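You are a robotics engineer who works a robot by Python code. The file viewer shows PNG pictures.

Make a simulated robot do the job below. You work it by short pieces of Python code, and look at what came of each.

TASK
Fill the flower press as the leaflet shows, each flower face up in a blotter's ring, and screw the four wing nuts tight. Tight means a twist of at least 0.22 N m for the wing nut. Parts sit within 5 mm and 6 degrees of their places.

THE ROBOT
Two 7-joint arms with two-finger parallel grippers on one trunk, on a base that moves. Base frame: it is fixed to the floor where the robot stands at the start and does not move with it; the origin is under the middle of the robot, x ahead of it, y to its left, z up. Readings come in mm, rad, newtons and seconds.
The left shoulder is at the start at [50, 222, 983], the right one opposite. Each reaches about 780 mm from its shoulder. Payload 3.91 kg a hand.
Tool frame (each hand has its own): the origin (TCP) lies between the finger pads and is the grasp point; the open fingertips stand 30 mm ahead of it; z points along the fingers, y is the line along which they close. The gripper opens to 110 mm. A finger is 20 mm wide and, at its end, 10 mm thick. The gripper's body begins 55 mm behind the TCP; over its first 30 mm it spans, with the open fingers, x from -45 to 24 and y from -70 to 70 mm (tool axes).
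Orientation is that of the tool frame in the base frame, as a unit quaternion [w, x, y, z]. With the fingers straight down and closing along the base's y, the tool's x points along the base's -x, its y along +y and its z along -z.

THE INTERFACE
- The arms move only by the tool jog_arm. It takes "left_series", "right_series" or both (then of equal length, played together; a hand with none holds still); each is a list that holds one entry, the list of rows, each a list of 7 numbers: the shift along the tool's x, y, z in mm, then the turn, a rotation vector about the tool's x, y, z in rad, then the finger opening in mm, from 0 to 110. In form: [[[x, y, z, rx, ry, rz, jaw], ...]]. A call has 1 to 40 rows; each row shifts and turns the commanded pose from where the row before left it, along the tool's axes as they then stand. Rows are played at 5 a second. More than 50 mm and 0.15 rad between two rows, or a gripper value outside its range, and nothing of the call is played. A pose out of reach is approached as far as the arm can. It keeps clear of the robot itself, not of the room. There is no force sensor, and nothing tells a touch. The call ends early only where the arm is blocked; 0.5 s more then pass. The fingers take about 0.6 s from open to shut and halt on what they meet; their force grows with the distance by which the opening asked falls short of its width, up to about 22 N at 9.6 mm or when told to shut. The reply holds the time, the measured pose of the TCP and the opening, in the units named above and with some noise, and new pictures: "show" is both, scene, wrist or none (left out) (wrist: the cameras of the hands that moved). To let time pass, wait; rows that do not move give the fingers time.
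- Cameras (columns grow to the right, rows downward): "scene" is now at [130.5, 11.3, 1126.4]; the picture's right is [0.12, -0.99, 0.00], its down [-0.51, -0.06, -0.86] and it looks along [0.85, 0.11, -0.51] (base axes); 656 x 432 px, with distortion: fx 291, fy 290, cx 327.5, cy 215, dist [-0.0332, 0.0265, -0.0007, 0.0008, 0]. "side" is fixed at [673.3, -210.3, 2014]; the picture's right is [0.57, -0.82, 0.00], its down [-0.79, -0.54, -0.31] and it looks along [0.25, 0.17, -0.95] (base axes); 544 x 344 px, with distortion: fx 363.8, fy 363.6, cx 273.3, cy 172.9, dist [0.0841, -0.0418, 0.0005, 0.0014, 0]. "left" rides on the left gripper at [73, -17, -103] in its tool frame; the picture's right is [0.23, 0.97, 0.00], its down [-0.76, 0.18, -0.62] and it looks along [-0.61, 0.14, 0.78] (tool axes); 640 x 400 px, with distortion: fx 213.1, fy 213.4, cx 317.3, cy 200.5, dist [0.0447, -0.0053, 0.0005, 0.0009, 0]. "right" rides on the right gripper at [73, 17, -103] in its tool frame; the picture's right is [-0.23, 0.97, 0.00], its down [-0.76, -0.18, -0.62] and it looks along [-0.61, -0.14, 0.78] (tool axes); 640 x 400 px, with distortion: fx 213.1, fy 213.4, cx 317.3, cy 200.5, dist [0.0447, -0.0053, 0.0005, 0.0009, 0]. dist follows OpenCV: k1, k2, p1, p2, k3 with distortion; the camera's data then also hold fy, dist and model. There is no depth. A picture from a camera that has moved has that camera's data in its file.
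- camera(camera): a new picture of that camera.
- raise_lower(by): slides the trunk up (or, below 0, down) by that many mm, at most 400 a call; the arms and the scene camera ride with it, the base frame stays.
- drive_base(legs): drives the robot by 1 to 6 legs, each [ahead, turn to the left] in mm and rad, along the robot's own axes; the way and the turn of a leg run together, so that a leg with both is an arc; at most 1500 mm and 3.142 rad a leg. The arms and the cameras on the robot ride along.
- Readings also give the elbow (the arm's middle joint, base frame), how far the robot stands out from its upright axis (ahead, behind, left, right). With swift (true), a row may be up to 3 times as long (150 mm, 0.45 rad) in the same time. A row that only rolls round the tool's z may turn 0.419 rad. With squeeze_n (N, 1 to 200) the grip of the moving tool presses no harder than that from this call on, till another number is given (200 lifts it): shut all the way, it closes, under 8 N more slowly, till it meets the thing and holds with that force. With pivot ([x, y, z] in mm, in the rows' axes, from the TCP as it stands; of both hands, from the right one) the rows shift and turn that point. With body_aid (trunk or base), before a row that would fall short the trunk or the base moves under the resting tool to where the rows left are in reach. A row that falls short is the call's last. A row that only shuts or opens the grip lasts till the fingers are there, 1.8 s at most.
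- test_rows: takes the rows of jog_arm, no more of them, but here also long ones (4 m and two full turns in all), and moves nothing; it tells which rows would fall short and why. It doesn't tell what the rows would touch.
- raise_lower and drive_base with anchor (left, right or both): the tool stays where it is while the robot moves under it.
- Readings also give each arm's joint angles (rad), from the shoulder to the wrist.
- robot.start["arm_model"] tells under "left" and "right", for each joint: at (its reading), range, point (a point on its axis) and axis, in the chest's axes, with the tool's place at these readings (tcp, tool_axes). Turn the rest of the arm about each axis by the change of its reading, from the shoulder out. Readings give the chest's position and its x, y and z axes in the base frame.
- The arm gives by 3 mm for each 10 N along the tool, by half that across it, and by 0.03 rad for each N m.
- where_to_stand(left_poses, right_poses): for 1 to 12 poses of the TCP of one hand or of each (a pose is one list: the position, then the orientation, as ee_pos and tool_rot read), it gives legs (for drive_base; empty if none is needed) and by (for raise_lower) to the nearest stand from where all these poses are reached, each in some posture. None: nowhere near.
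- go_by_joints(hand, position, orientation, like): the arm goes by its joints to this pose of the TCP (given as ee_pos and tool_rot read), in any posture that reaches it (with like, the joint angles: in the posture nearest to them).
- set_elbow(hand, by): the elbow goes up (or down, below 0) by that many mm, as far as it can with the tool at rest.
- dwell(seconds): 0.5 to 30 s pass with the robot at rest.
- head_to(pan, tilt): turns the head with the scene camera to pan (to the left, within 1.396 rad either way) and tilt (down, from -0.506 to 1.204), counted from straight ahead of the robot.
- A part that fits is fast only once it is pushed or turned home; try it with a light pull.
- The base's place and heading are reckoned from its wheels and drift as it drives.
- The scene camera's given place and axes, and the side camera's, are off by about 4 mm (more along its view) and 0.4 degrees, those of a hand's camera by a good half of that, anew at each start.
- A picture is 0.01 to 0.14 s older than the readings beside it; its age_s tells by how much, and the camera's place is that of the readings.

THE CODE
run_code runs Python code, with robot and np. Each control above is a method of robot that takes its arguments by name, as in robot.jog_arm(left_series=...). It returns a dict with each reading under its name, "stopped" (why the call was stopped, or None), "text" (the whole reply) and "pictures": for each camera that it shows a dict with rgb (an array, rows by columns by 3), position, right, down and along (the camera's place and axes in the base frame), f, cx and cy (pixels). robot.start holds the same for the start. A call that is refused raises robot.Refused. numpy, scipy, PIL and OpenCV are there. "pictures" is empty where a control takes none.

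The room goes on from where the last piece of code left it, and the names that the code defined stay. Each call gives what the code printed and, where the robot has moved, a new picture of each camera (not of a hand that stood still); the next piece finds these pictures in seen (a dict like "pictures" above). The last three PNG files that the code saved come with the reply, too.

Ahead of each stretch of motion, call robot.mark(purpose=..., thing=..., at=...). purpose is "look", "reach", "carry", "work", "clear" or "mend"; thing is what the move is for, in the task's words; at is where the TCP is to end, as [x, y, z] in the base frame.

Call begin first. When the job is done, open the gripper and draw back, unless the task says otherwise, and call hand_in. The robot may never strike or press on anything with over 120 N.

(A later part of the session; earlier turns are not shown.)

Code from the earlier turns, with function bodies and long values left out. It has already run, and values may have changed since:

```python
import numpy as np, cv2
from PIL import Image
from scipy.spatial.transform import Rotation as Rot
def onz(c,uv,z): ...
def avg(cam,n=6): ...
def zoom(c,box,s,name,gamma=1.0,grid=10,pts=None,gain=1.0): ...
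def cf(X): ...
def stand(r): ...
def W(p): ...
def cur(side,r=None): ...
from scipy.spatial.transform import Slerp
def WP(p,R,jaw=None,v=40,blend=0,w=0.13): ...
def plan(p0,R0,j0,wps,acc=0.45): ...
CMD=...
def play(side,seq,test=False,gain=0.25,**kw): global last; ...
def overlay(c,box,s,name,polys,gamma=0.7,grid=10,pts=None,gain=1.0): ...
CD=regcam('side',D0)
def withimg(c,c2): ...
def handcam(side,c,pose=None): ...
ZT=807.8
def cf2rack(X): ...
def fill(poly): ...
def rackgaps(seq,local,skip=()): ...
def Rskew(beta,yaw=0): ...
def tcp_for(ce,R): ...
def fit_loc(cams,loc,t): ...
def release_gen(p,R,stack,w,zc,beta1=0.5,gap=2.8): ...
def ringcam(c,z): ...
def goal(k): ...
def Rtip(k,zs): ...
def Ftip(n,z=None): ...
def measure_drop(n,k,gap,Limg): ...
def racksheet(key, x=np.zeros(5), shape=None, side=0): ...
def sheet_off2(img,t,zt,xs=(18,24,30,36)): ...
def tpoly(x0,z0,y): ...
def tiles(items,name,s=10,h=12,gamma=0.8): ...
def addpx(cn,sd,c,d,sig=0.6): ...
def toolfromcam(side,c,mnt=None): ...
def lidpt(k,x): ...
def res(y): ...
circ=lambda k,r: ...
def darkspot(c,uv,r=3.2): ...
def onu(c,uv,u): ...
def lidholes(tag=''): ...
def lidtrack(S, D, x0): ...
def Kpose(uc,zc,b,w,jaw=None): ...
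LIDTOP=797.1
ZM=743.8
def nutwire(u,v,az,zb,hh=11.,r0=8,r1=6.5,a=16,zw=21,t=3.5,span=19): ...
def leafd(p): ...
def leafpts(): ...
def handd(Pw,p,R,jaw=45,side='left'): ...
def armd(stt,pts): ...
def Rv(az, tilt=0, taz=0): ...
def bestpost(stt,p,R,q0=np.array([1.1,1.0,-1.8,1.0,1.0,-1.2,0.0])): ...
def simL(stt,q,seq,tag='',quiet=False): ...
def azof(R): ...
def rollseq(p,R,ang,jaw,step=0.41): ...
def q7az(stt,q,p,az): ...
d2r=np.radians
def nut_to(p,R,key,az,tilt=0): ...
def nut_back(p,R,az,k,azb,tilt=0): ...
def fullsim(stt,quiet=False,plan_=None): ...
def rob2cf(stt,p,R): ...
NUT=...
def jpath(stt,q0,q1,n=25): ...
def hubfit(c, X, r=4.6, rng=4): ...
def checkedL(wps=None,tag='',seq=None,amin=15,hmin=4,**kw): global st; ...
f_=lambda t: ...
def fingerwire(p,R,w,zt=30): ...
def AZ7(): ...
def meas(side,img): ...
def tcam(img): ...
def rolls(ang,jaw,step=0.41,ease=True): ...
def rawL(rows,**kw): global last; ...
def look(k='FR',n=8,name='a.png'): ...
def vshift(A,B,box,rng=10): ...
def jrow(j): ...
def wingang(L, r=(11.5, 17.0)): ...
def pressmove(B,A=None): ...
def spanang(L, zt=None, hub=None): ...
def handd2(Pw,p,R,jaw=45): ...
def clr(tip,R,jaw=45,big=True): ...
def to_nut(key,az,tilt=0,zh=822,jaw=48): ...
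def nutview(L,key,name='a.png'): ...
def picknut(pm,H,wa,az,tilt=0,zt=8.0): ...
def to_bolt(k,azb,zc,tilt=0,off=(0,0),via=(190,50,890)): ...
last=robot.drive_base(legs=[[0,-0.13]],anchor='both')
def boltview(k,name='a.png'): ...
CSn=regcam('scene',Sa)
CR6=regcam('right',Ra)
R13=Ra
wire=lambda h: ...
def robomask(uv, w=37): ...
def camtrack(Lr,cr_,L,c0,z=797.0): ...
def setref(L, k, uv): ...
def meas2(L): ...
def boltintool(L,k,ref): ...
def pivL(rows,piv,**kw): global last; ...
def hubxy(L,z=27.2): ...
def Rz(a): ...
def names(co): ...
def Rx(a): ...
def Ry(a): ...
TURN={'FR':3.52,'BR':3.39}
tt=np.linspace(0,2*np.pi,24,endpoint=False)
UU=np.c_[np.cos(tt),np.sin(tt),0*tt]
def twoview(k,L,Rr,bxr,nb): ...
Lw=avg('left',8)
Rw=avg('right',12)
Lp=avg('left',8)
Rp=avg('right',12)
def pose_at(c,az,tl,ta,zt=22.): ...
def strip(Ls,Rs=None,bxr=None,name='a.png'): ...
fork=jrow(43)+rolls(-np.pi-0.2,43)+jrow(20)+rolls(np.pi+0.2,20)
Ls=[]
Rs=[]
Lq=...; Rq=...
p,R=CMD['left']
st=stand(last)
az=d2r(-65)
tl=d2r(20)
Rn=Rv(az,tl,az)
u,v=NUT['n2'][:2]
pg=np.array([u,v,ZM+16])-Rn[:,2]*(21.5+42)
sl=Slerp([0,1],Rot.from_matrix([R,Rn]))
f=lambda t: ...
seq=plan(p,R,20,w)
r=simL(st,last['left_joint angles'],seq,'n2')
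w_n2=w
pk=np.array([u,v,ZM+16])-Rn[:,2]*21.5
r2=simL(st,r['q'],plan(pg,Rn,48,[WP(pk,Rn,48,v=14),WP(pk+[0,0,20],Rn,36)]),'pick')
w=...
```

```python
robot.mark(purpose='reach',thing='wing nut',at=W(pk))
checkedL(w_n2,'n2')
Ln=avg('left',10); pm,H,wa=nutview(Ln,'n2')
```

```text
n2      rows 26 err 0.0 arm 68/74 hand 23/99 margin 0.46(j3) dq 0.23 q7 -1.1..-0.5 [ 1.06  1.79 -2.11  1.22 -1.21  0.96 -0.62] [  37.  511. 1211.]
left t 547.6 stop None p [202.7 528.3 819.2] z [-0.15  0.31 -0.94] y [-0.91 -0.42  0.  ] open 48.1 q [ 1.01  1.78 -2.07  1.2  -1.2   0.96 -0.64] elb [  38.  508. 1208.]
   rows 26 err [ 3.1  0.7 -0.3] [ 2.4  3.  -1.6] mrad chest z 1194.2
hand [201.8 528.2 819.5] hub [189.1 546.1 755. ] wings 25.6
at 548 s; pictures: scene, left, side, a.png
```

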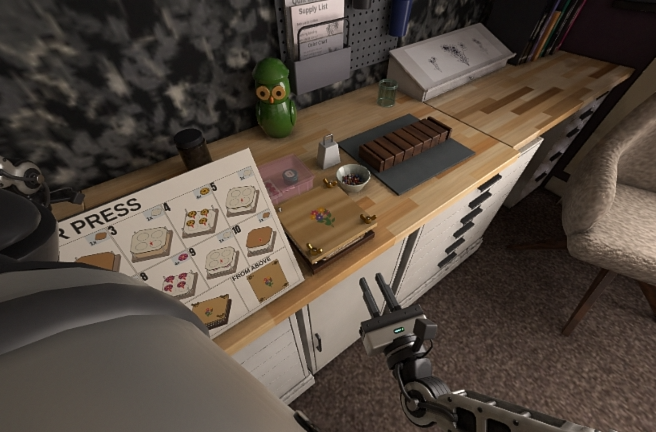

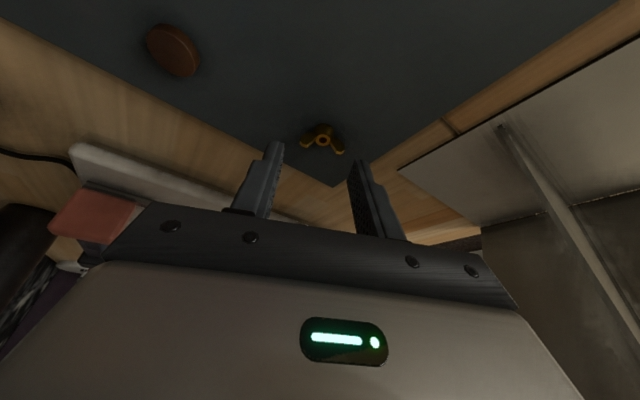

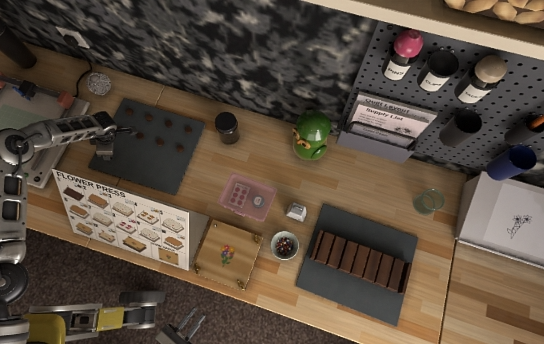

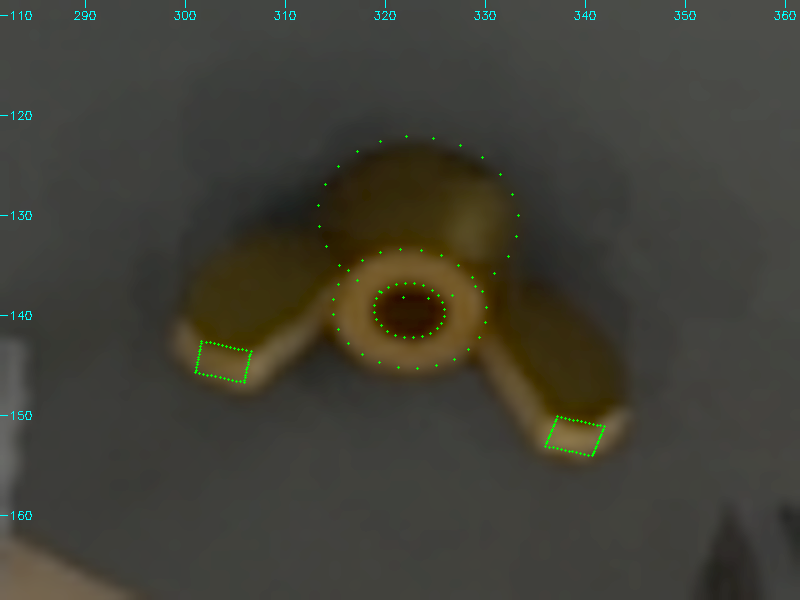

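```python
hub,Lin,azn=picknut(pm,H,wa,d2r(-65),tilt=d2r(20))
zoom(Lin,(286,135,350,190),12,'a.png',0.6)
p,R=CMD['left']; st=stand(last); az=azn; ab=d2r(3); Rb=Rv(ab,tl,ab); g=lambda t:Rv(az+(ab-az)*t,tl,az+(ab-az)*t); pb=np.array([74,74,ZT+16+20])-21.5*Rb[:,2]
for via,t in (([190,50,890],0.8),([185,45,875],0.6),([190,70,870],0.6),([200,110,870],0.6),([180,90,865],0.5)):
    w=[WP(p+[0,-5,45],R,0,v=25,blend=20),WP([240,310,865],g(0.25),blend=60),WP(via,g(t),blend=60),WP(pb+[12,-12,14],Rb,blend=15),WP(pb,Rb,v=15)]
    simL(st,last['left_joint angles'],plan(p,R,36,w),str(via))
```

```text
down    rows 4 err 0.0 arm 55/55 hand 104/121 margin 0.29(j3) dq 0.06 q7 -0.7..-0.6 [ 1.    1.67 -2.27  1.13 -1.    0.81 -0.7 ] [  48.  486. 1191.]
left t 549.4 stop None p [191.2 539.2 780.1] z [-0.15  0.31 -0.94] y [-0.9  -0.43  0.  ] open 48.1 q [ 0.98  1.67 -2.25  1.13 -1.    0.81 -0.71] elb [  47.  484. 1192.]
   rows 4 err [0.3 0.2 0.2] [-0.   4.  -2.2] mrad chest z 1194.2
t 550.2 p [191.2 539.3 780.1] err [0.3 0.3 0.2] rot err mrad [-3. -2.  3.] az -65 open 35.9 q [ 0.98  1.67 -2.25  1.13 -1.    0.81 -0.71]
hub in tool [ 0.63  0.19 27.37] tips over mat 8.945415688075286
left t 551.3 stop None p [192.4 539.9 799.2] z [-0.15  0.31 -0.94] y [-0.9  -0.43  0.  ] open 35.9 q [ 0.94  1.72 -2.14  1.18 -1.07  0.85 -0.67] elb [  44.  496. 1204.]
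   rows 3 err [ 1.5  0.9 -0.7] [-0.   4.  -2.2] mrad chest z 1197.8
nut shift in hand [0.04 0.  ]
[190, 50, 890] rows 20 err 0.0 arm 41/41 hand 12/12 margin 0.34(j4) dq 0.38 q7 -0.6..1.3 [ 1.16  1.15 -1.52  1.25 -1.27  1.3   1.28] [  65.  336. 1144.]
[185, 45, 875] rows 21 err 49.0 arm 21/21 hand 12/12 margin 0.04(j4) dq 0.28 q7 -0.6..0.7 [ 1.19  0.59 -1.67  0.08 -1.01  1.72  0.69] [  -5.  194. 1101.]
[190, 70, 870] rows 20 err 0.0 arm 41/41 hand 12/12 margin 0.36(j4) dq 0.24 q7 -0.6..1.3 [ 1.16  1.15 -1.51  1.25 -1.27  1.3   1.28] [  65.  336. 1143.]
[200, 110, 870] rows 19 err 0.0 arm 41/41 hand 12/12 margin 0.43(j6) dq 0.18 q7 -0.6..1.3 [ 1.17  1.15 -1.53  1.25 -1.27  1.3   1.28] [  65.  336. 1144.]
[180, 90, 865] rows 20 err 0.0 arm 41/41 hand 12/12 margin 0.43(j6) dq 0.14 q7 -0.6..1.3 [ 1.16  1.15 -1.52  1.25 -1.27  1.3   1.28] [  65.  336. 1144.]
at 551 s; pictures: scene, left, side, a.png
```

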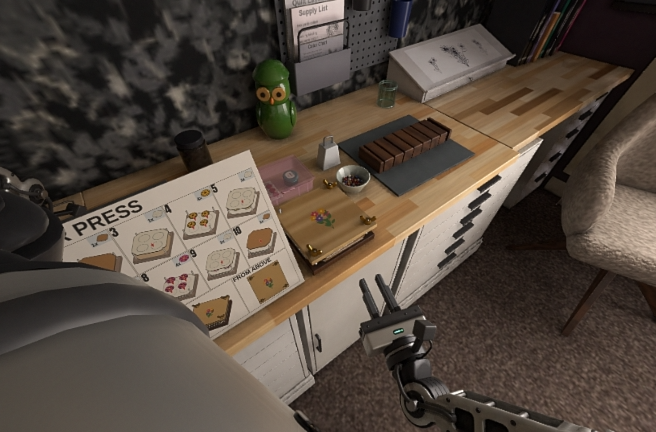

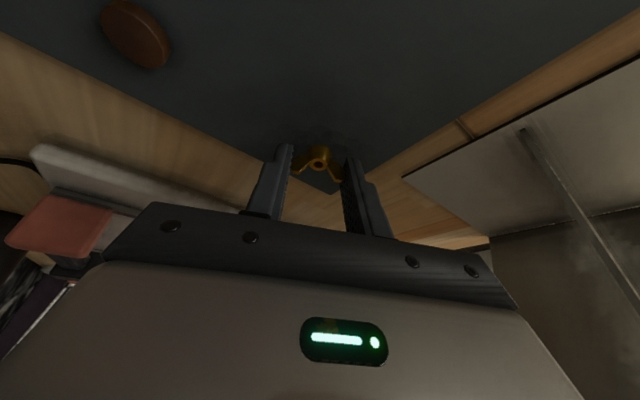

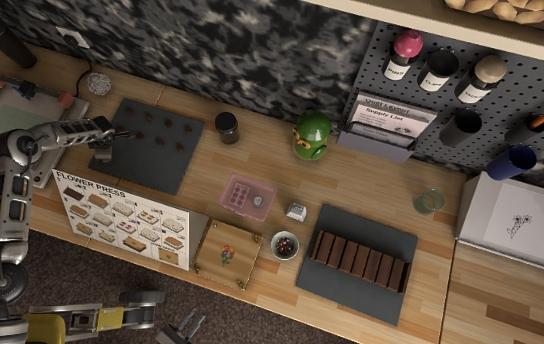

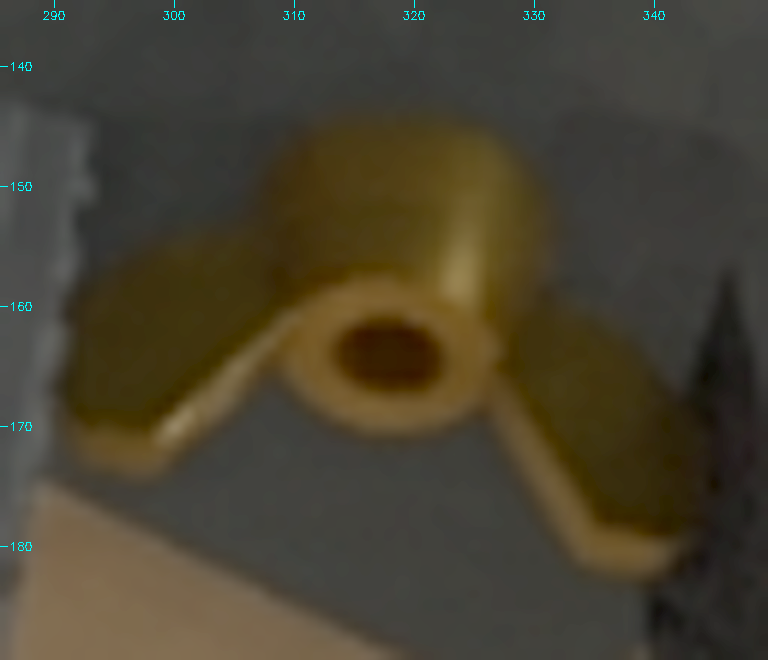

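```python
robot.mark(purpose='carry',thing='wing nut',at=W(np.array([81,74,837.])))
ab=d2r(-2); Rb=Rv(ab,tl,ab); g=lambda t:Rv(az+(ab-az)*t,tl,az+(ab-az)*t); pb=np.array([73,73,ZT+16+16])-21.5*Rb[:,2]
w=[WP(p+[0,-5,45],R,0,v=25,blend=20),WP([235,310,872],g(0.25),blend=60),WP([180,90,868],g(0.5),blend=60),WP(pb+[14,-8,14],Rb,blend=15),WP(pb,Rb,v=15)]
checkedL(w,'BL',hmin=10)
La=avg('left',24); Ra=avg('right',24); pm,Rm=meas('left',La); print(pm.round(2))
cl=handcam('left',La,(pm,Rm)); B=np.array([[74,74,ZT],[74,74,LIDTOP]])
a=overlay(cl,(288,118,348,188),10,'a.png',[],pts=B,gamma=0.6)
b_=overlay(withimg(CR6,Ra),(214,70,256,120),14,'a.png',[],pts=B,gamma=0.7,grid=5); Image.fromarray(np.concatenate([a,b_],1)).save('a.png')
```

```text
BL      rows 20 err 0.0 arm 39/39 hand 16/16 margin 0.42(j6) dq 0.13 q7 -0.6..1.2 [ 1.14  1.12 -1.49  1.22 -1.3   1.33  1.2 ] [  63.  329. 1138.]
left t 555.7 stop None p [ 80.1  74.2 861.2] z [-0.34  0.01 -0.94] y [-0.04 -1.    0.  ] open 35.9 q [ 1.11  1.12 -1.43  1.23 -1.32  1.35  1.21] elb [  61.  330. 1132.]
   rows 20 err [-0.3  1.4  1.2] [-3.  -1.5 -3.5] mrad chest z 1196.8
[ 79.61  74.54 861.  ]
at 556 s; pictures: scene, left, side, a.png
```

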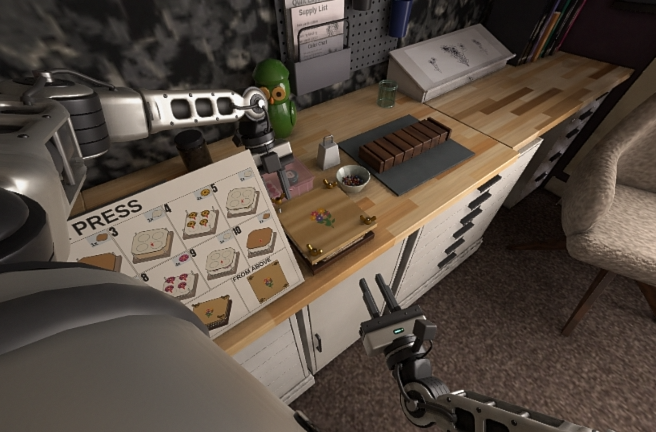

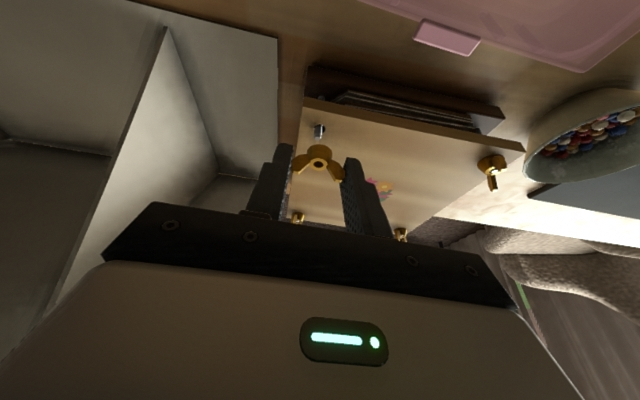

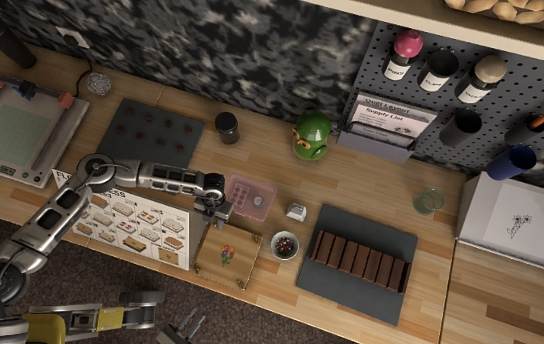

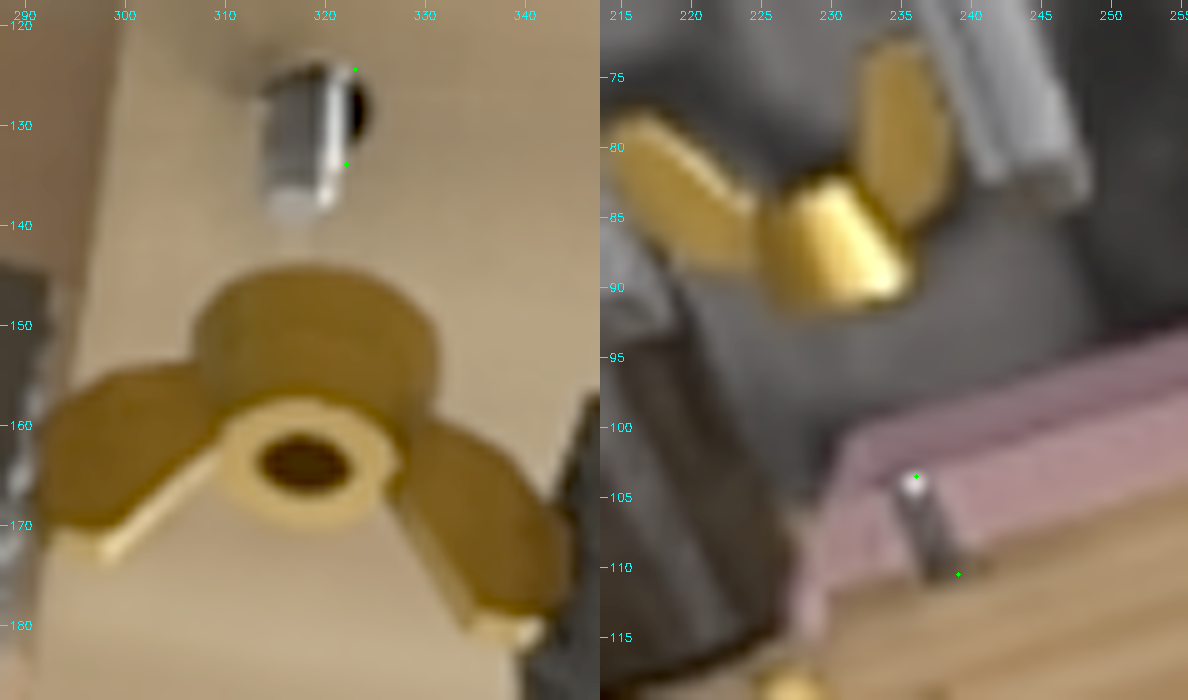

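```python
c=handcam('left',La,meas2(La)); X=onz(c,np.array([[317.4,137.5]]),ZT-0.5); Xf=onz(c,np.array([[318.5,127.7]]),797.1); print(X.round(2),Xf.round(2))
c['position']=c['position']+np.array([74,74,ZT-0.5])-X; REF=(La,c)
tc=tcam(La); Ht=hubfit(tc,hub+[0,0,0.4]); Rm=meas2(La)[1]; nb=Ht+Rm.T@np.array([0,0,-11.2]); print('Ht',Ht.round(2),'nb',nb.round(2))
b,pt,Rt=boltintool(La,'BL',REF); d=Rt@(b-nb); print('to tip',d.round(2))
e1=Rm.T@np.array([1,0,0.]); e2=Rm.T@np.array([0,1,0.]); CIRC=np.outer(np.cos(tt),e1)+np.outer(np.sin(tt),e2)
overlay(tc,(298,118,340,176),16,'a.png',[nb+CIRC*8.5,Ht+CIRC*6.2,b+CIRC*3,b+Rm.T@[0,0,-10.7]+CIRC*3],pts=np.array([nb,b]),gamma=0.6,grid=5)
```

```text
[ 69.27  76.93 807.3 ] [ 70.03  76.96 797.1 ]
Ht [ 0.27  0.32 27.77] nb [ 4.07  0.29 38.31]
tracked TCP [ 84.16  71.75 860.9 ] bolt tip in tool [ 8.38 -2.01 53.42] pts 1939 rms 0.04
to tip [ -0.99   2.29 -15.69]
at 556 s; pictures: a.png
```

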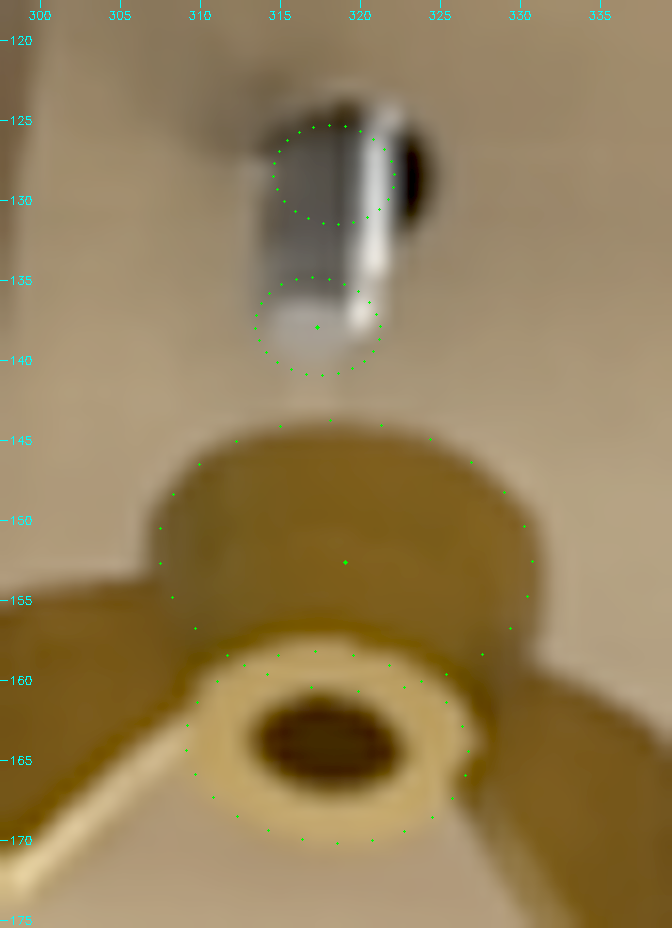

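```python
p,R=CMD['left']; d=np.array([-1.8,2.3,-14.3])
checkedL([WP(p+d*[1,1,0.6],R,0,v=10,blend=3),WP(p+d,R,0,v=6)],'down',gain=0.0)
Lb=avg('left',20); Rb_=avg('right',24); b,pt,Rt=boltintool(Lb,'BL',REF); print('rest',(Rt@(b-nb)).round(2),'nut shift',vshift(La,Lb,(308,154,329,172),2))
cr=withimg(CR6,Rb_)
a=overlay(cr,(222,88,250,116),23,'a.png',[pt+Rt@nb+UU*8.5],pts=np.array([[74,74,ZT],[74,74,LIDTOP],pt+Rt@nb]),gamma=0.7,grid=5)
b_=overlay(tcam(Lb),(305,134,333,162),23,'a.png',[nb+CIRC*8.5,b+CIRC*3,b+Rt.T@[0,0,-10.7]+CIRC*3],pts=np.array([b,nb]),gamma=0.6,grid=5)
Image.fromarray(np.concatenate([a,b_],1)).save('a.png')
```

```text
down    rows 3 err 0.0 arm 31/31 hand 16/20 margin 0.67(j6) dq 0.01 q7 1.2..1.2 [ 1.08  1.11 -1.44  1.22 -1.32  1.32  1.2 ] [  62.  330. 1129.]
left t 556.7 stop None p [ 78.2  74.8 846.5] z [-0.34  0.01 -0.94] y [-0.04 -1.    0.  ] open 35.9 q [ 1.08  1.11 -1.44  1.22 -1.32  1.32  1.2 ] elb [  61.  330. 1128.]
   rows 3 err [-0.3 -0.6  0.5] [-2.6 -0.8 -4.4] mrad chest z 1196.8
tracked TCP [ 81.52  73.7  846.23] bolt tip in tool [ 6.28 -0.2  38.66] pts 1837 rms 0.72
rest [ 1.96  0.4  -1.1 ] nut shift [ 0.04 -0.01]
at 557 s; pictures: scene, left, side, a.png
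```

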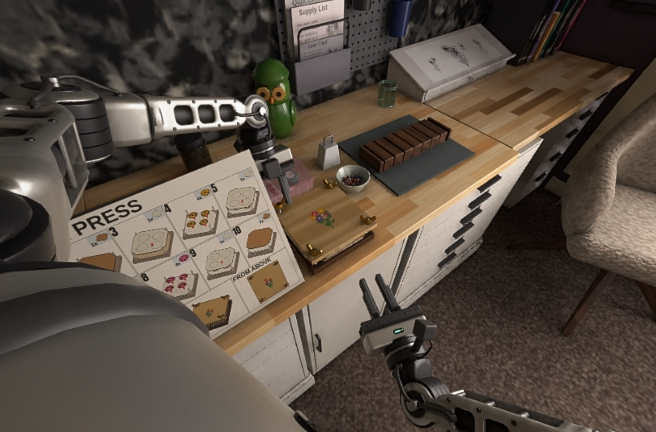

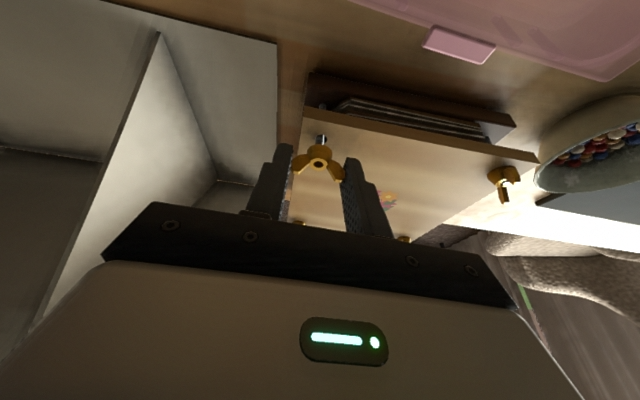

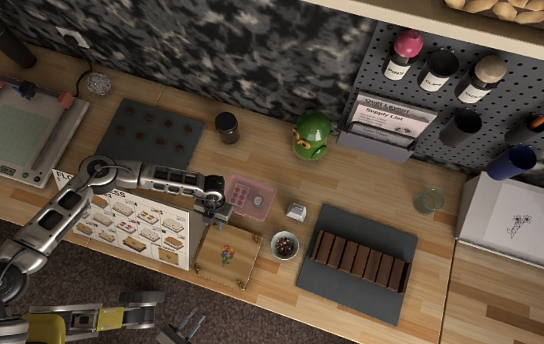

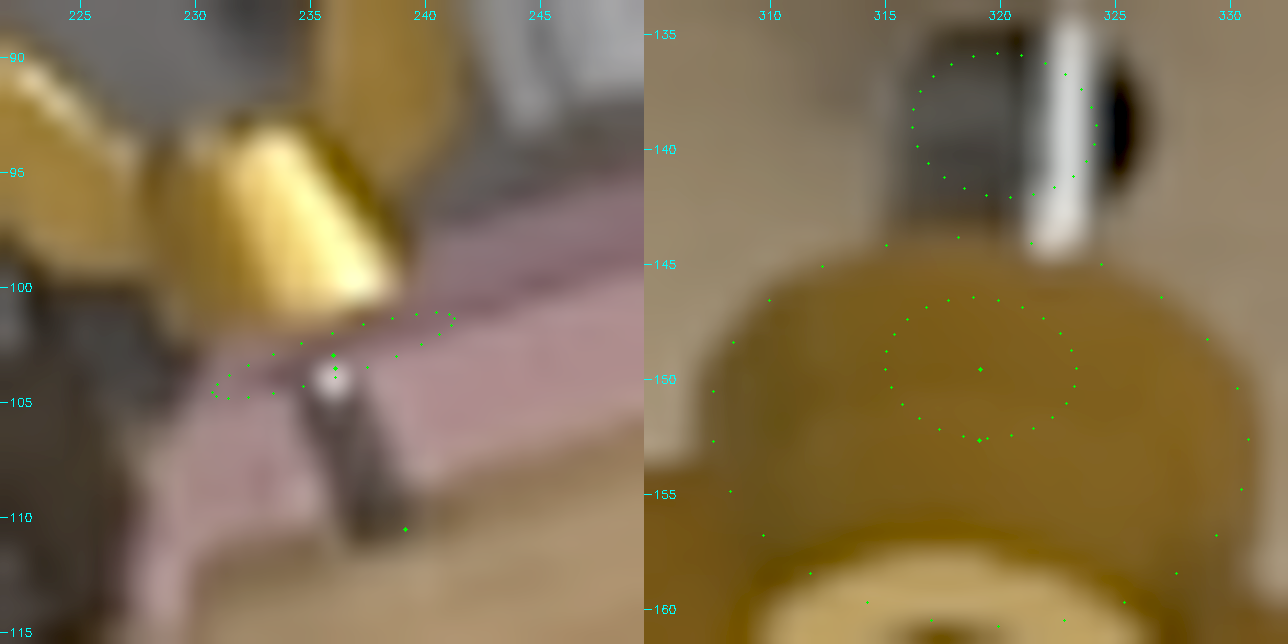

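```python
def blview(L,Rr):
    b,pt,Rt=boltintool(L,'BL',REF); print('rest',(Rt@(b-nb)).round(2),'nut shift',vshift(La,L,(308,154,329,172),2),'CMD',CMD['left'][0].round(2))
    a=overlay(withimg(CR6,Rr),(222,88,250,116),23,'a.png',[],pts=np.array([[74,74,ZT],[74,74,LIDTOP]]),gamma=0.7,grid=5)
    b_=overlay(tcam(L),(305,134,335,162),23,'a.png',[nb+CIRC*8.5,b+CIRC*3,b+Rt.T@[0,0,-10.7]+CIRC*3],pts=np.array([b,nb]),gamma=0.6,grid=5)
    Image.fromarray(np.concatenate([a,b_],1)).save('a.png'); return b,pt,Rt
p,R=CMD['left']
play('left',[(p+[-0.7,0.1,-1.5],R,0.),(p+[-0.9,0.1,-3.4],R,0.)],gain=0.0)
Lb2=avg('left',20); Rb2=avg('right',24); b,pt,Rt=blview(Lb2,Rb2)
```

```text
left t 557.3 stop None p [ 80.2  76.2 844.3] z [-0.34  0.01 -0.94] y [-0.04 -1.    0.  ] open 35.9 q [ 1.08  1.11 -1.44  1.21 -1.32  1.31  1.19] elb [  62.  333. 1126.]
   rows 2 err [2.7 0.7 1.7] [-2.2 -0.8 -2.4] mrad chest z 1196.8
tracked TCP [ 81.73  74.24 842.03] bolt tip in tool [ 4.82  0.25 34.76] pts 1801 rms 0.84
rest [ 1.95 -0.01  3.05] nut shift [0.   0.01] CMD [ 77.58  75.5  842.6 ]
at 557 s; pictures: scene, left, side, a.png
```

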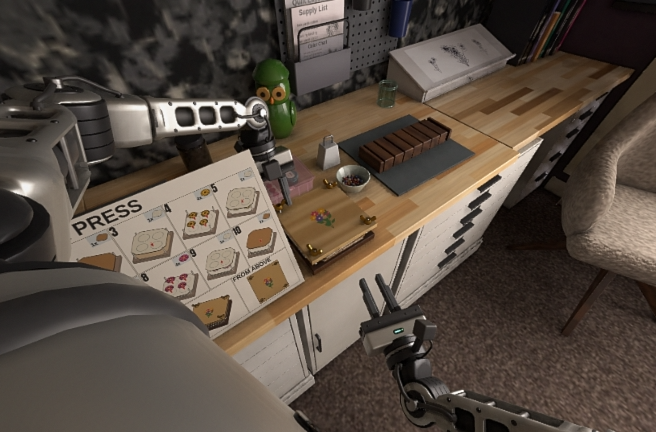

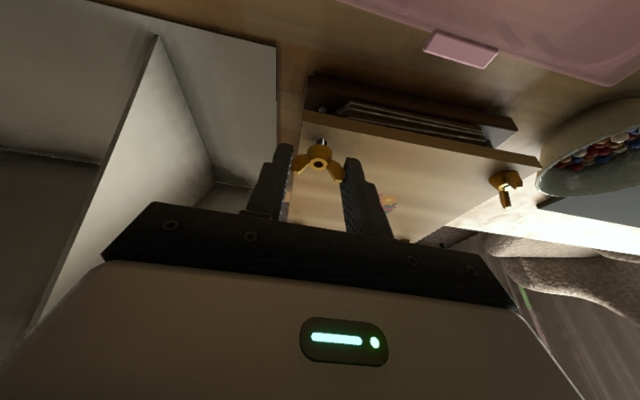

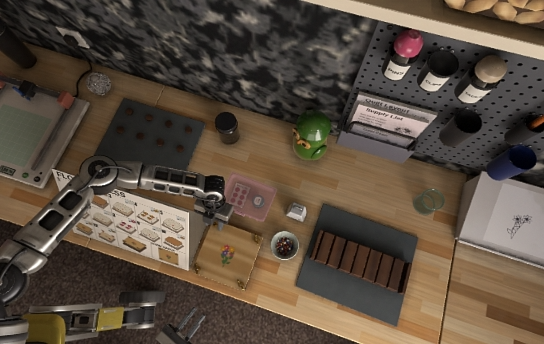

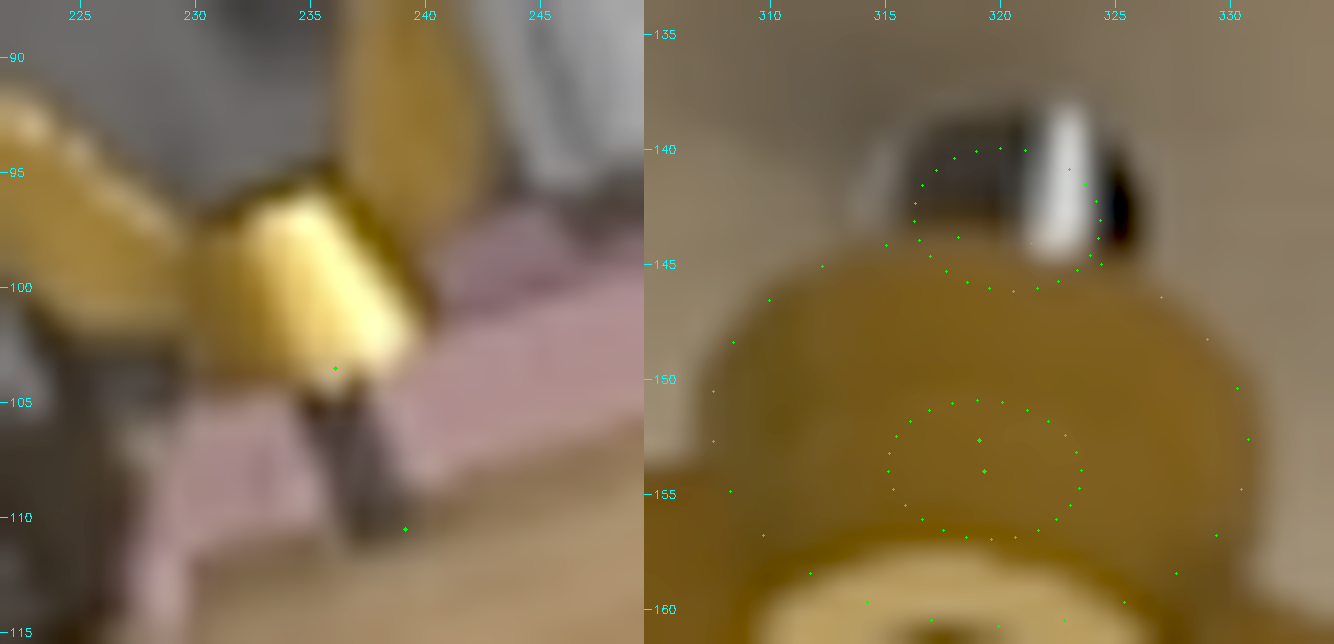

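```python
p,R=CMD['left']
play('left',[(p+[-1.1,0,0],R,0.),(p+[-1.2,0,-1.2],R,0.),(p+[-1.2,0,-3.2],R,0.)],gain=0.0)
Lb3=avg('left',20); Rb3=avg('right',24); b,pt,Rt=blview(Lb3,Rb3)
```

```text
left t 558.2 stop None p [ 77.   75.6 839.4] z [-0.34  0.01 -0.94] y [-0.04 -1.    0.  ] open 35.9 q [ 1.07  1.1  -1.44  1.21 -1.32  1.31  1.19] elb [  62.  329. 1124.]
   rows 3 err [ 0.6  0.1 -0. ] [-2.2 -0.8 -2.4] mrad chest z 1196.8
tracked TCP [ 79.62  74.97 837.84] bolt tip in tool [ 5.38  0.8  30.09] pts 1774 rms 0.93
rest [ 4.1  -0.57  7.23] nut shift [0.02 0.  ] CMD [ 76.38  75.5  839.4 ]
at 558 s; pictures: scene, left, side, a.png
```

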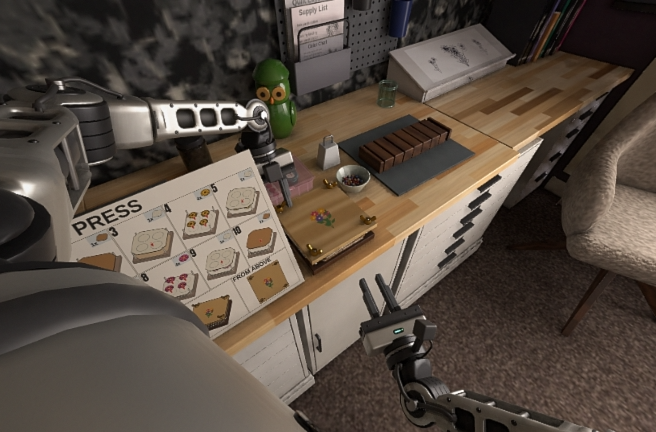

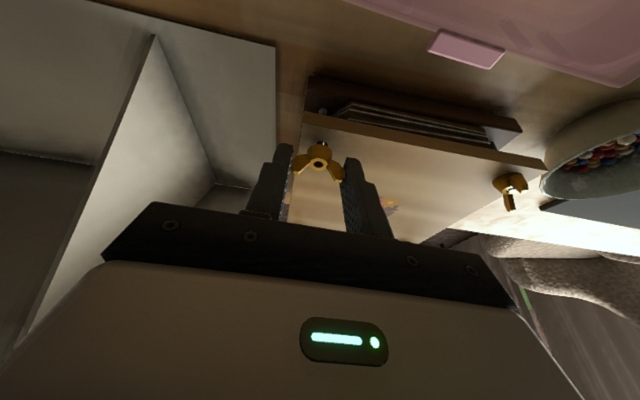

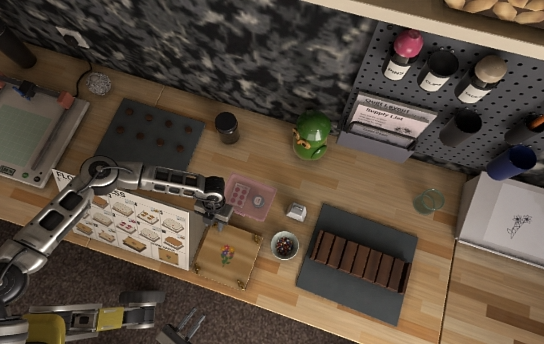

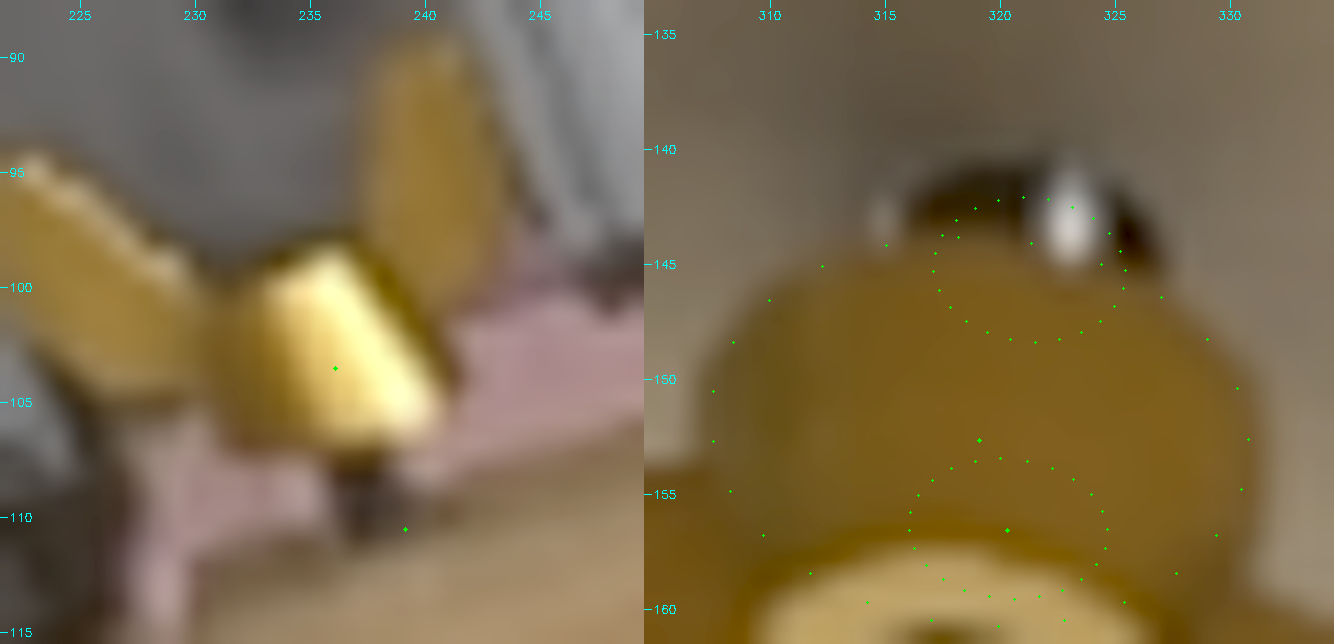

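```python
p,R=CMD['left']
play('left',[(p+[0.1,-0.2,-2.6],R,0.),(p+[0.2,-0.3,-5.4],R,0.)],gain=0.0)
Lb4=avg('left',8); b,pt,Rt=boltintool(Lb4,'BL',REF); print(CMD['left'][0].round(2))
robot.mark(purpose='work',thing='wing nut',at=W(np.array([74,66,835.])))
p,R=CMD['left']; cBL=p+R@nb; ang=d2r(92)
wts=np.r_[0.5,np.ones(11),0.5]; A_=np.cumsum(wts)/wts.sum()*ang
seq=[(cBL+Rz(-a)@(p-cBL),Rz(-a)@R,0.) for a in A_]
checkedL(seq=seq,tag='cone',amin=12,gain=0.0)
Lw=avg('left',8); Rw=avg('right',12); pressmove(Rw,R13)
p,R=CMD['left']; play('left',[(p+[0,0,2.2],R,0.),(p+[0,0,3.9],R,0.)],gain=0.0)
Lp=avg('left',8); Rp=avg('right',12); pressmove(Rp,R13)
print('nut in hand',vshift(Lw,Lp,(305,154,329,172),2),'nut in right cam',vshift(Rw,Rp,(226,94,246,110),4))
Image.fromarray(np.concatenate([np.concatenate([zoom(x,(212,80,262,120),11,'a.png',0.7) for x in (Rw,Rp)],1),np.concatenate([zoom(x,(292,134,342,186),11,'a.png',0.6) for x in (Lw,Lp)],1)],0)).save('a.png')
```

```text
left t 558.9 stop None p [ 77.1  75.6 834.8] z [-0.34  0.01 -0.94] y [-0.04 -1.    0.  ] open 35.9 q [ 1.06  1.09 -1.44  1.19 -1.32  1.3   1.18] elb [  60.  328. 1122.]
   rows 2 err [0.5 0.4 0.8] [-0.   0.9 -2.8] mrad chest z 1197.0
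tracked TCP [ 80.18  76.41 834.56] bolt tip in tool [ 3.7   2.3  27.22] pts 1736 rms 1.07
[ 76.58  75.2  834.  ]
cone    rows 13 err 0.0 arm 9/11 hand 26/26 margin 0.47(j6) dq 0.05 q7 -0.1..1.1 [ 1.2   0.9  -1.6   1.22 -1.71  1.53 -0.06] [  44.  267. 1123.]
Traceback (most recent call last):
  File "code225", line 8, in <module>
    checkedL(seq=seq,tag='cone',amin=12,gain=0.0)
    ~~~~~~~~^^^^^^^^^^^^^^^^^^^^^^^^^^^^^^^^^^^^^
  File "code147", line 14, in checkedL
    r=simL(st,last['left_joint angles'],seq,tag); assert r['err']<1 and r['arm']>=amin and r['hand']>=hmin,r
                                                         ^^^^^^^^^^^^^^^^^^^^^^^^^^^^^^^^^^^^^^^^^^^^^^^^^
AssertionError: {'q': array([ 1.2 ,  0.9 , -1.6 ,  1.22, -1.71,  1.53, -0.06]), 'err': np.float64(0.001106083399392836), 'arm': np.float64(9.006964093290023), 'hand': np.float64(25.838585951796357), 'mg': np.float64(0.46706079527425803), 'dq': np.float64(0.04649726900324258), 'q7': (np.float64(-0.06238765001789985), np.float64(1.12057832938333))}
at 559 s; pictures: scene, left, side
```

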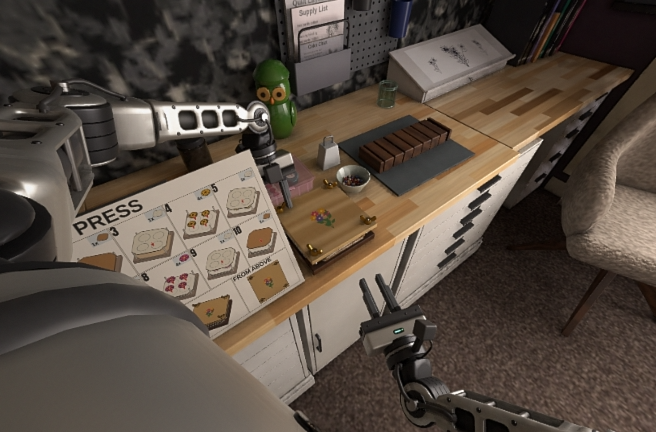

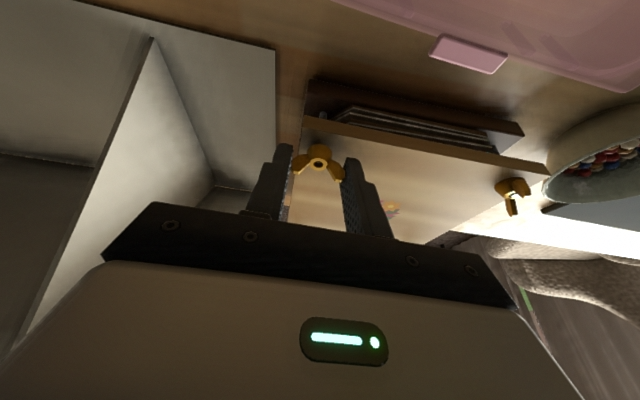

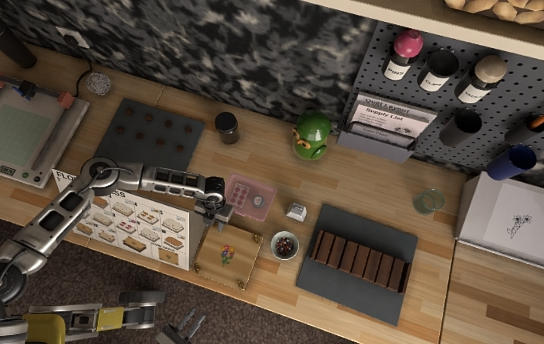

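```python
last=robot.set_elbow(hand='left',by=35); print(last['stopped'],last['left_joint angles'],cf(np.array(last['left_elbow'])).round(), (cur('left')[0]-CMD['left'][0]).round(1))
st=stand(last); simL(st,last['left_joint angles'],seq,'cone')
Lb5=avg('left',8); b,pt,Rt=boltintool(Lb5,'BL',REF); print(vshift(Lb4,Lb5,(305,154,329,172),2)); Rq=avg('right',8); pressmove(Rq,R13)
```

```text
None [1.372, 1.077, -1.93, 1.196, -1.091, 1.166, 1.126] [  64.  308. 1159.] [0.5 0.3 0.8]
cone    rows 13 err 0.0 arm 20/23 hand 26/26 margin 0.55(j3) dq 0.04 q7 -0.1..1.1 [ 1.44  0.86 -2.02  1.22 -1.48  1.38 -0.06] [  44.  249. 1160.]
tracked TCP [ 80.28  76.45 834.66] bolt tip in tool [ 3.64  2.35 27.35] pts 1735 rms 1.06
[ 0.02 -0.03]
{'lidFL': [-0.68, 0.51], 'motif': [-0.09, 0.42], 'baseFL': [-0.65, 0.65], 'baseFR': [0.15, 0.83], 'BRbolt': [0.45, -2.93], 'leaflet': [0.45, -0.07]}
at 560 s; pictures: scene, side
```

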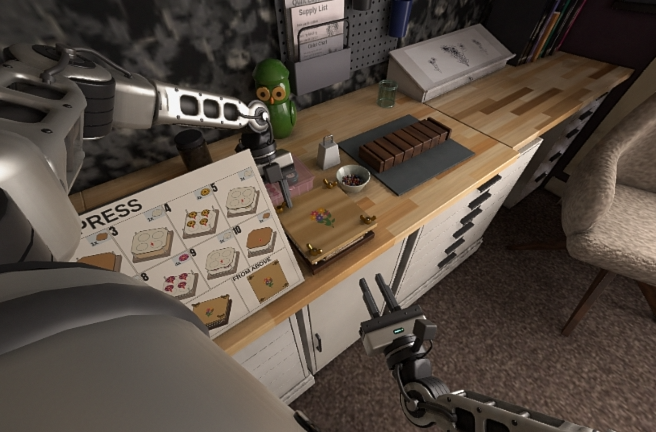

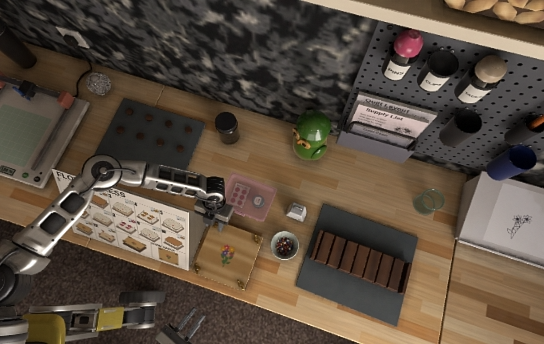

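```python
checkedL(seq=seq,tag='cone',amin=12,gain=0.0)
Lw=avg('left',8); Rw=avg('right',12); pressmove(Rw,R13)
p,R=CMD['left']; play('left',[(p+[0,0,2.2],R,0.),(p+[0,0,3.6],R,0.)],gain=0.0)
Lp=avg('left',8); Rp=avg('right',12); pressmove(Rp,R13)
print('nut in hand',vshift(Lw,Lp,(305,154,329,172),2),'nut in right cam',vshift(Rw,Rp,(226,94,246,110),4))
Image.fromarray(np.concatenate([np.concatenate([zoom(x,(212,80,262,120),11,'a.png',0.7) for x in (Rw,Rp)],1),np.concatenate([zoom(x,(292,134,342,186),11,'a.png',0.6) for x in (Lw,Lp)],1)],0)).save('a.png')
```

```text
cone    rows 13 err 0.0 arm 20/23 hand 26/26 margin 0.55(j3) dq 0.04 q7 -0.1..1.1 [ 1.44  0.86 -2.02  1.22 -1.48  1.38 -0.06] [  44.  249. 1160.]
left t 562.9 stop None p [ 71.7  68.1 835.4] z [ 0.03  0.35 -0.94] y [-1.    0.06 -0.01] open 35.9 q [ 1.44  0.86 -2.02  1.21 -1.48  1.39 -0.06] elb [  46.  249. 1159.]
   rows 13 err [4.7 2.2 1.4] [ 11.1 -10.1   6.2] mrad chest z 1196.5
{'lidFL': [-0.0, 0.41], 'motif': [1.26, 0.14], 'baseFL': [0.22, 0.54], 'baseFR': [1.66, 0.93], 'BRbolt': [0.05, 0.36], 'leaflet': [0.45, 0.01]}
left t 563.6 stop None p [ 69.4  69.  835.1] z [ 0.03  0.35 -0.94] y [-1.    0.07 -0.01] open 35.9 q [ 1.44  0.86 -2.02  1.22 -1.48  1.39 -0.06] elb [  46.  249. 1159.]
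   rows 2 err [ 2.4  3.  -2.5] [11.4 -6.6  2.4] mrad chest z 1196.4
{'lidFL': [0.67, 0.43], 'motif': [1.7, -0.04], 'baseFL': [0.93, 0.77], 'baseFR': [2.8, 0.74], 'BRbolt': [-0.62, -0.5], 'leaflet': [-0.04, 0.05]}
nut in hand [-0.02 -0.04] nut in right cam [ 0.04 -0.19]
at 564 s; pictures: scene, right, left, side, a.png
```

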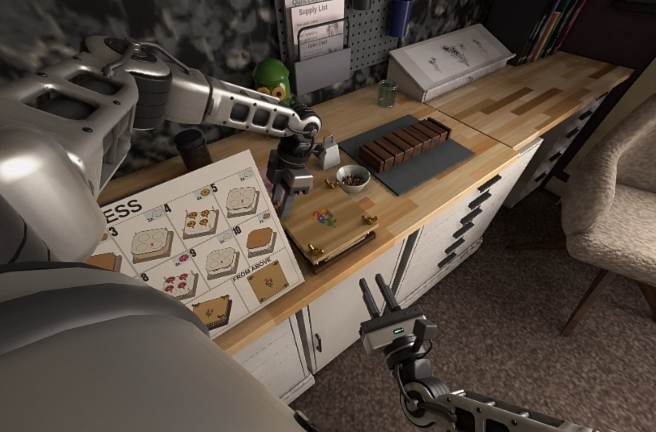

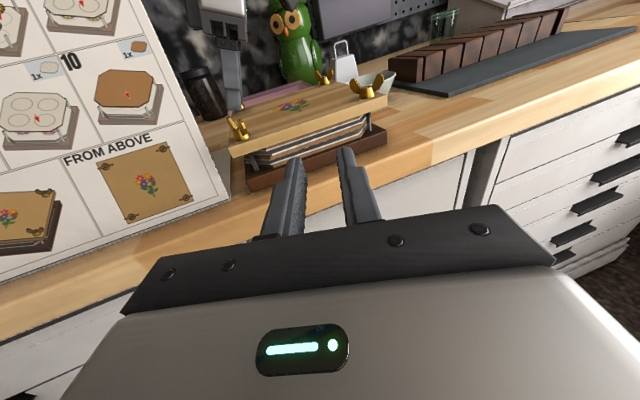

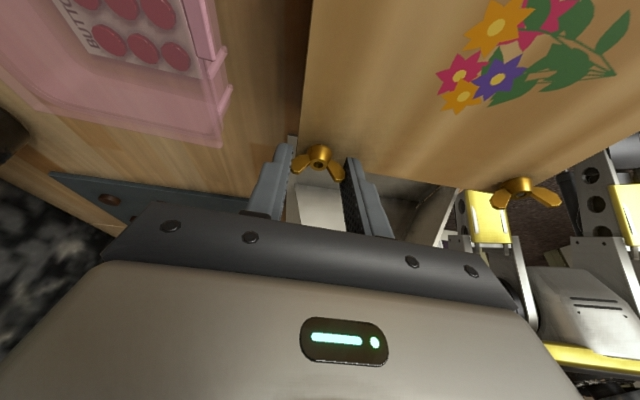

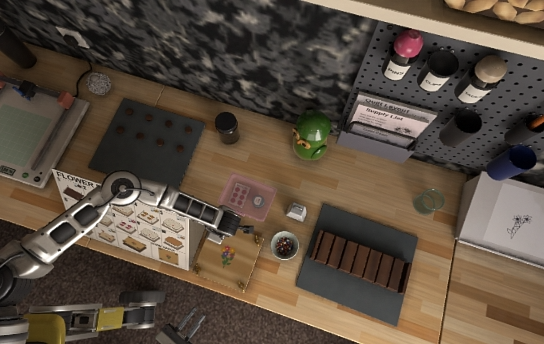

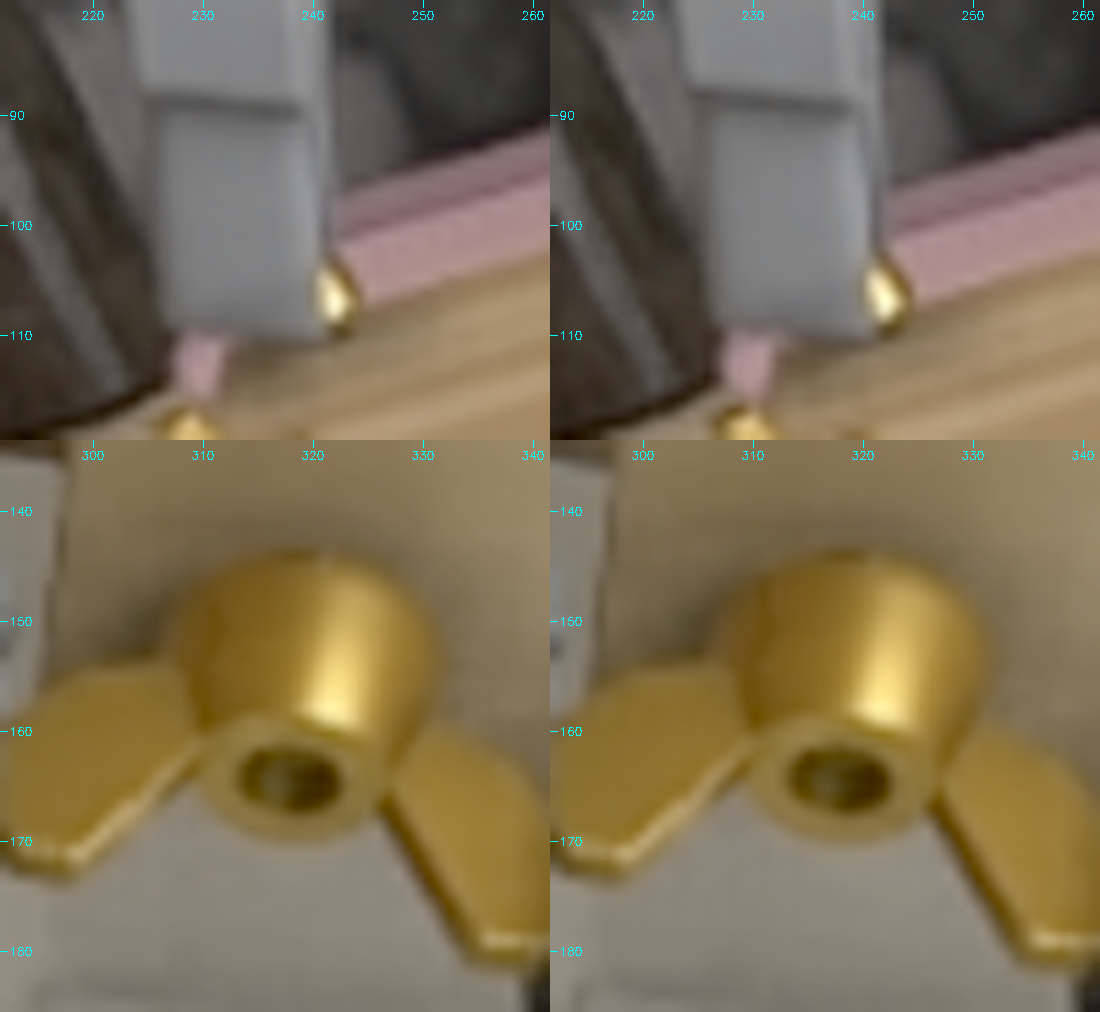

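```python
TURN['BL']=92/360
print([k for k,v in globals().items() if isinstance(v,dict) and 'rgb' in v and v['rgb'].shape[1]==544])
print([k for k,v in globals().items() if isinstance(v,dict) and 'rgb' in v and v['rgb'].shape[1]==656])
Sq=avg('scene',12); Dq=avg('side',20)
print(CSn['position'],CSn['rgb'].shape, CD['position'])
Image.fromarray(np.concatenate([zoom(CSn,(270,170,390,290),6,'a.png',0.8),zoom(Sq,(270,170,390,290),6,'a.png',0.8)],1)).save('a.png')
Image.fromarray(np.concatenate([zoom(CD,(185,205,280,300),7,'b.png',0.8),zoom(Dq,(185,205,280,300),7,'b.png',0.8)],1)).save('b.png')
Image.fromarray(np.concatenate([zoom(R13,(215,60,400,200),4,'c.png',0.8),zoom(Rp,(215,60,400,200),4,'c.png',0.8)],1)).save('c.png')
```

```text
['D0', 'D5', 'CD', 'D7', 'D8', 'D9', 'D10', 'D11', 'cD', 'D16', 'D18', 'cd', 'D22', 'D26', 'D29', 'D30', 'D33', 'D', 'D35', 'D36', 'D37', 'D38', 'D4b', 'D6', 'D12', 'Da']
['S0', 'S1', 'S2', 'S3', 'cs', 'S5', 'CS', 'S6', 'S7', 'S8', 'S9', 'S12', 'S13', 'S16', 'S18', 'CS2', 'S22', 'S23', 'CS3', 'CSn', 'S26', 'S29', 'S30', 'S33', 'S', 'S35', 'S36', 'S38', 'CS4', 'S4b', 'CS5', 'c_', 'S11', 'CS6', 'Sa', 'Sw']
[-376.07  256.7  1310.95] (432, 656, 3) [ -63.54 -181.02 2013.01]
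at 564 s; pictures: a.png, b.png, c.png
```

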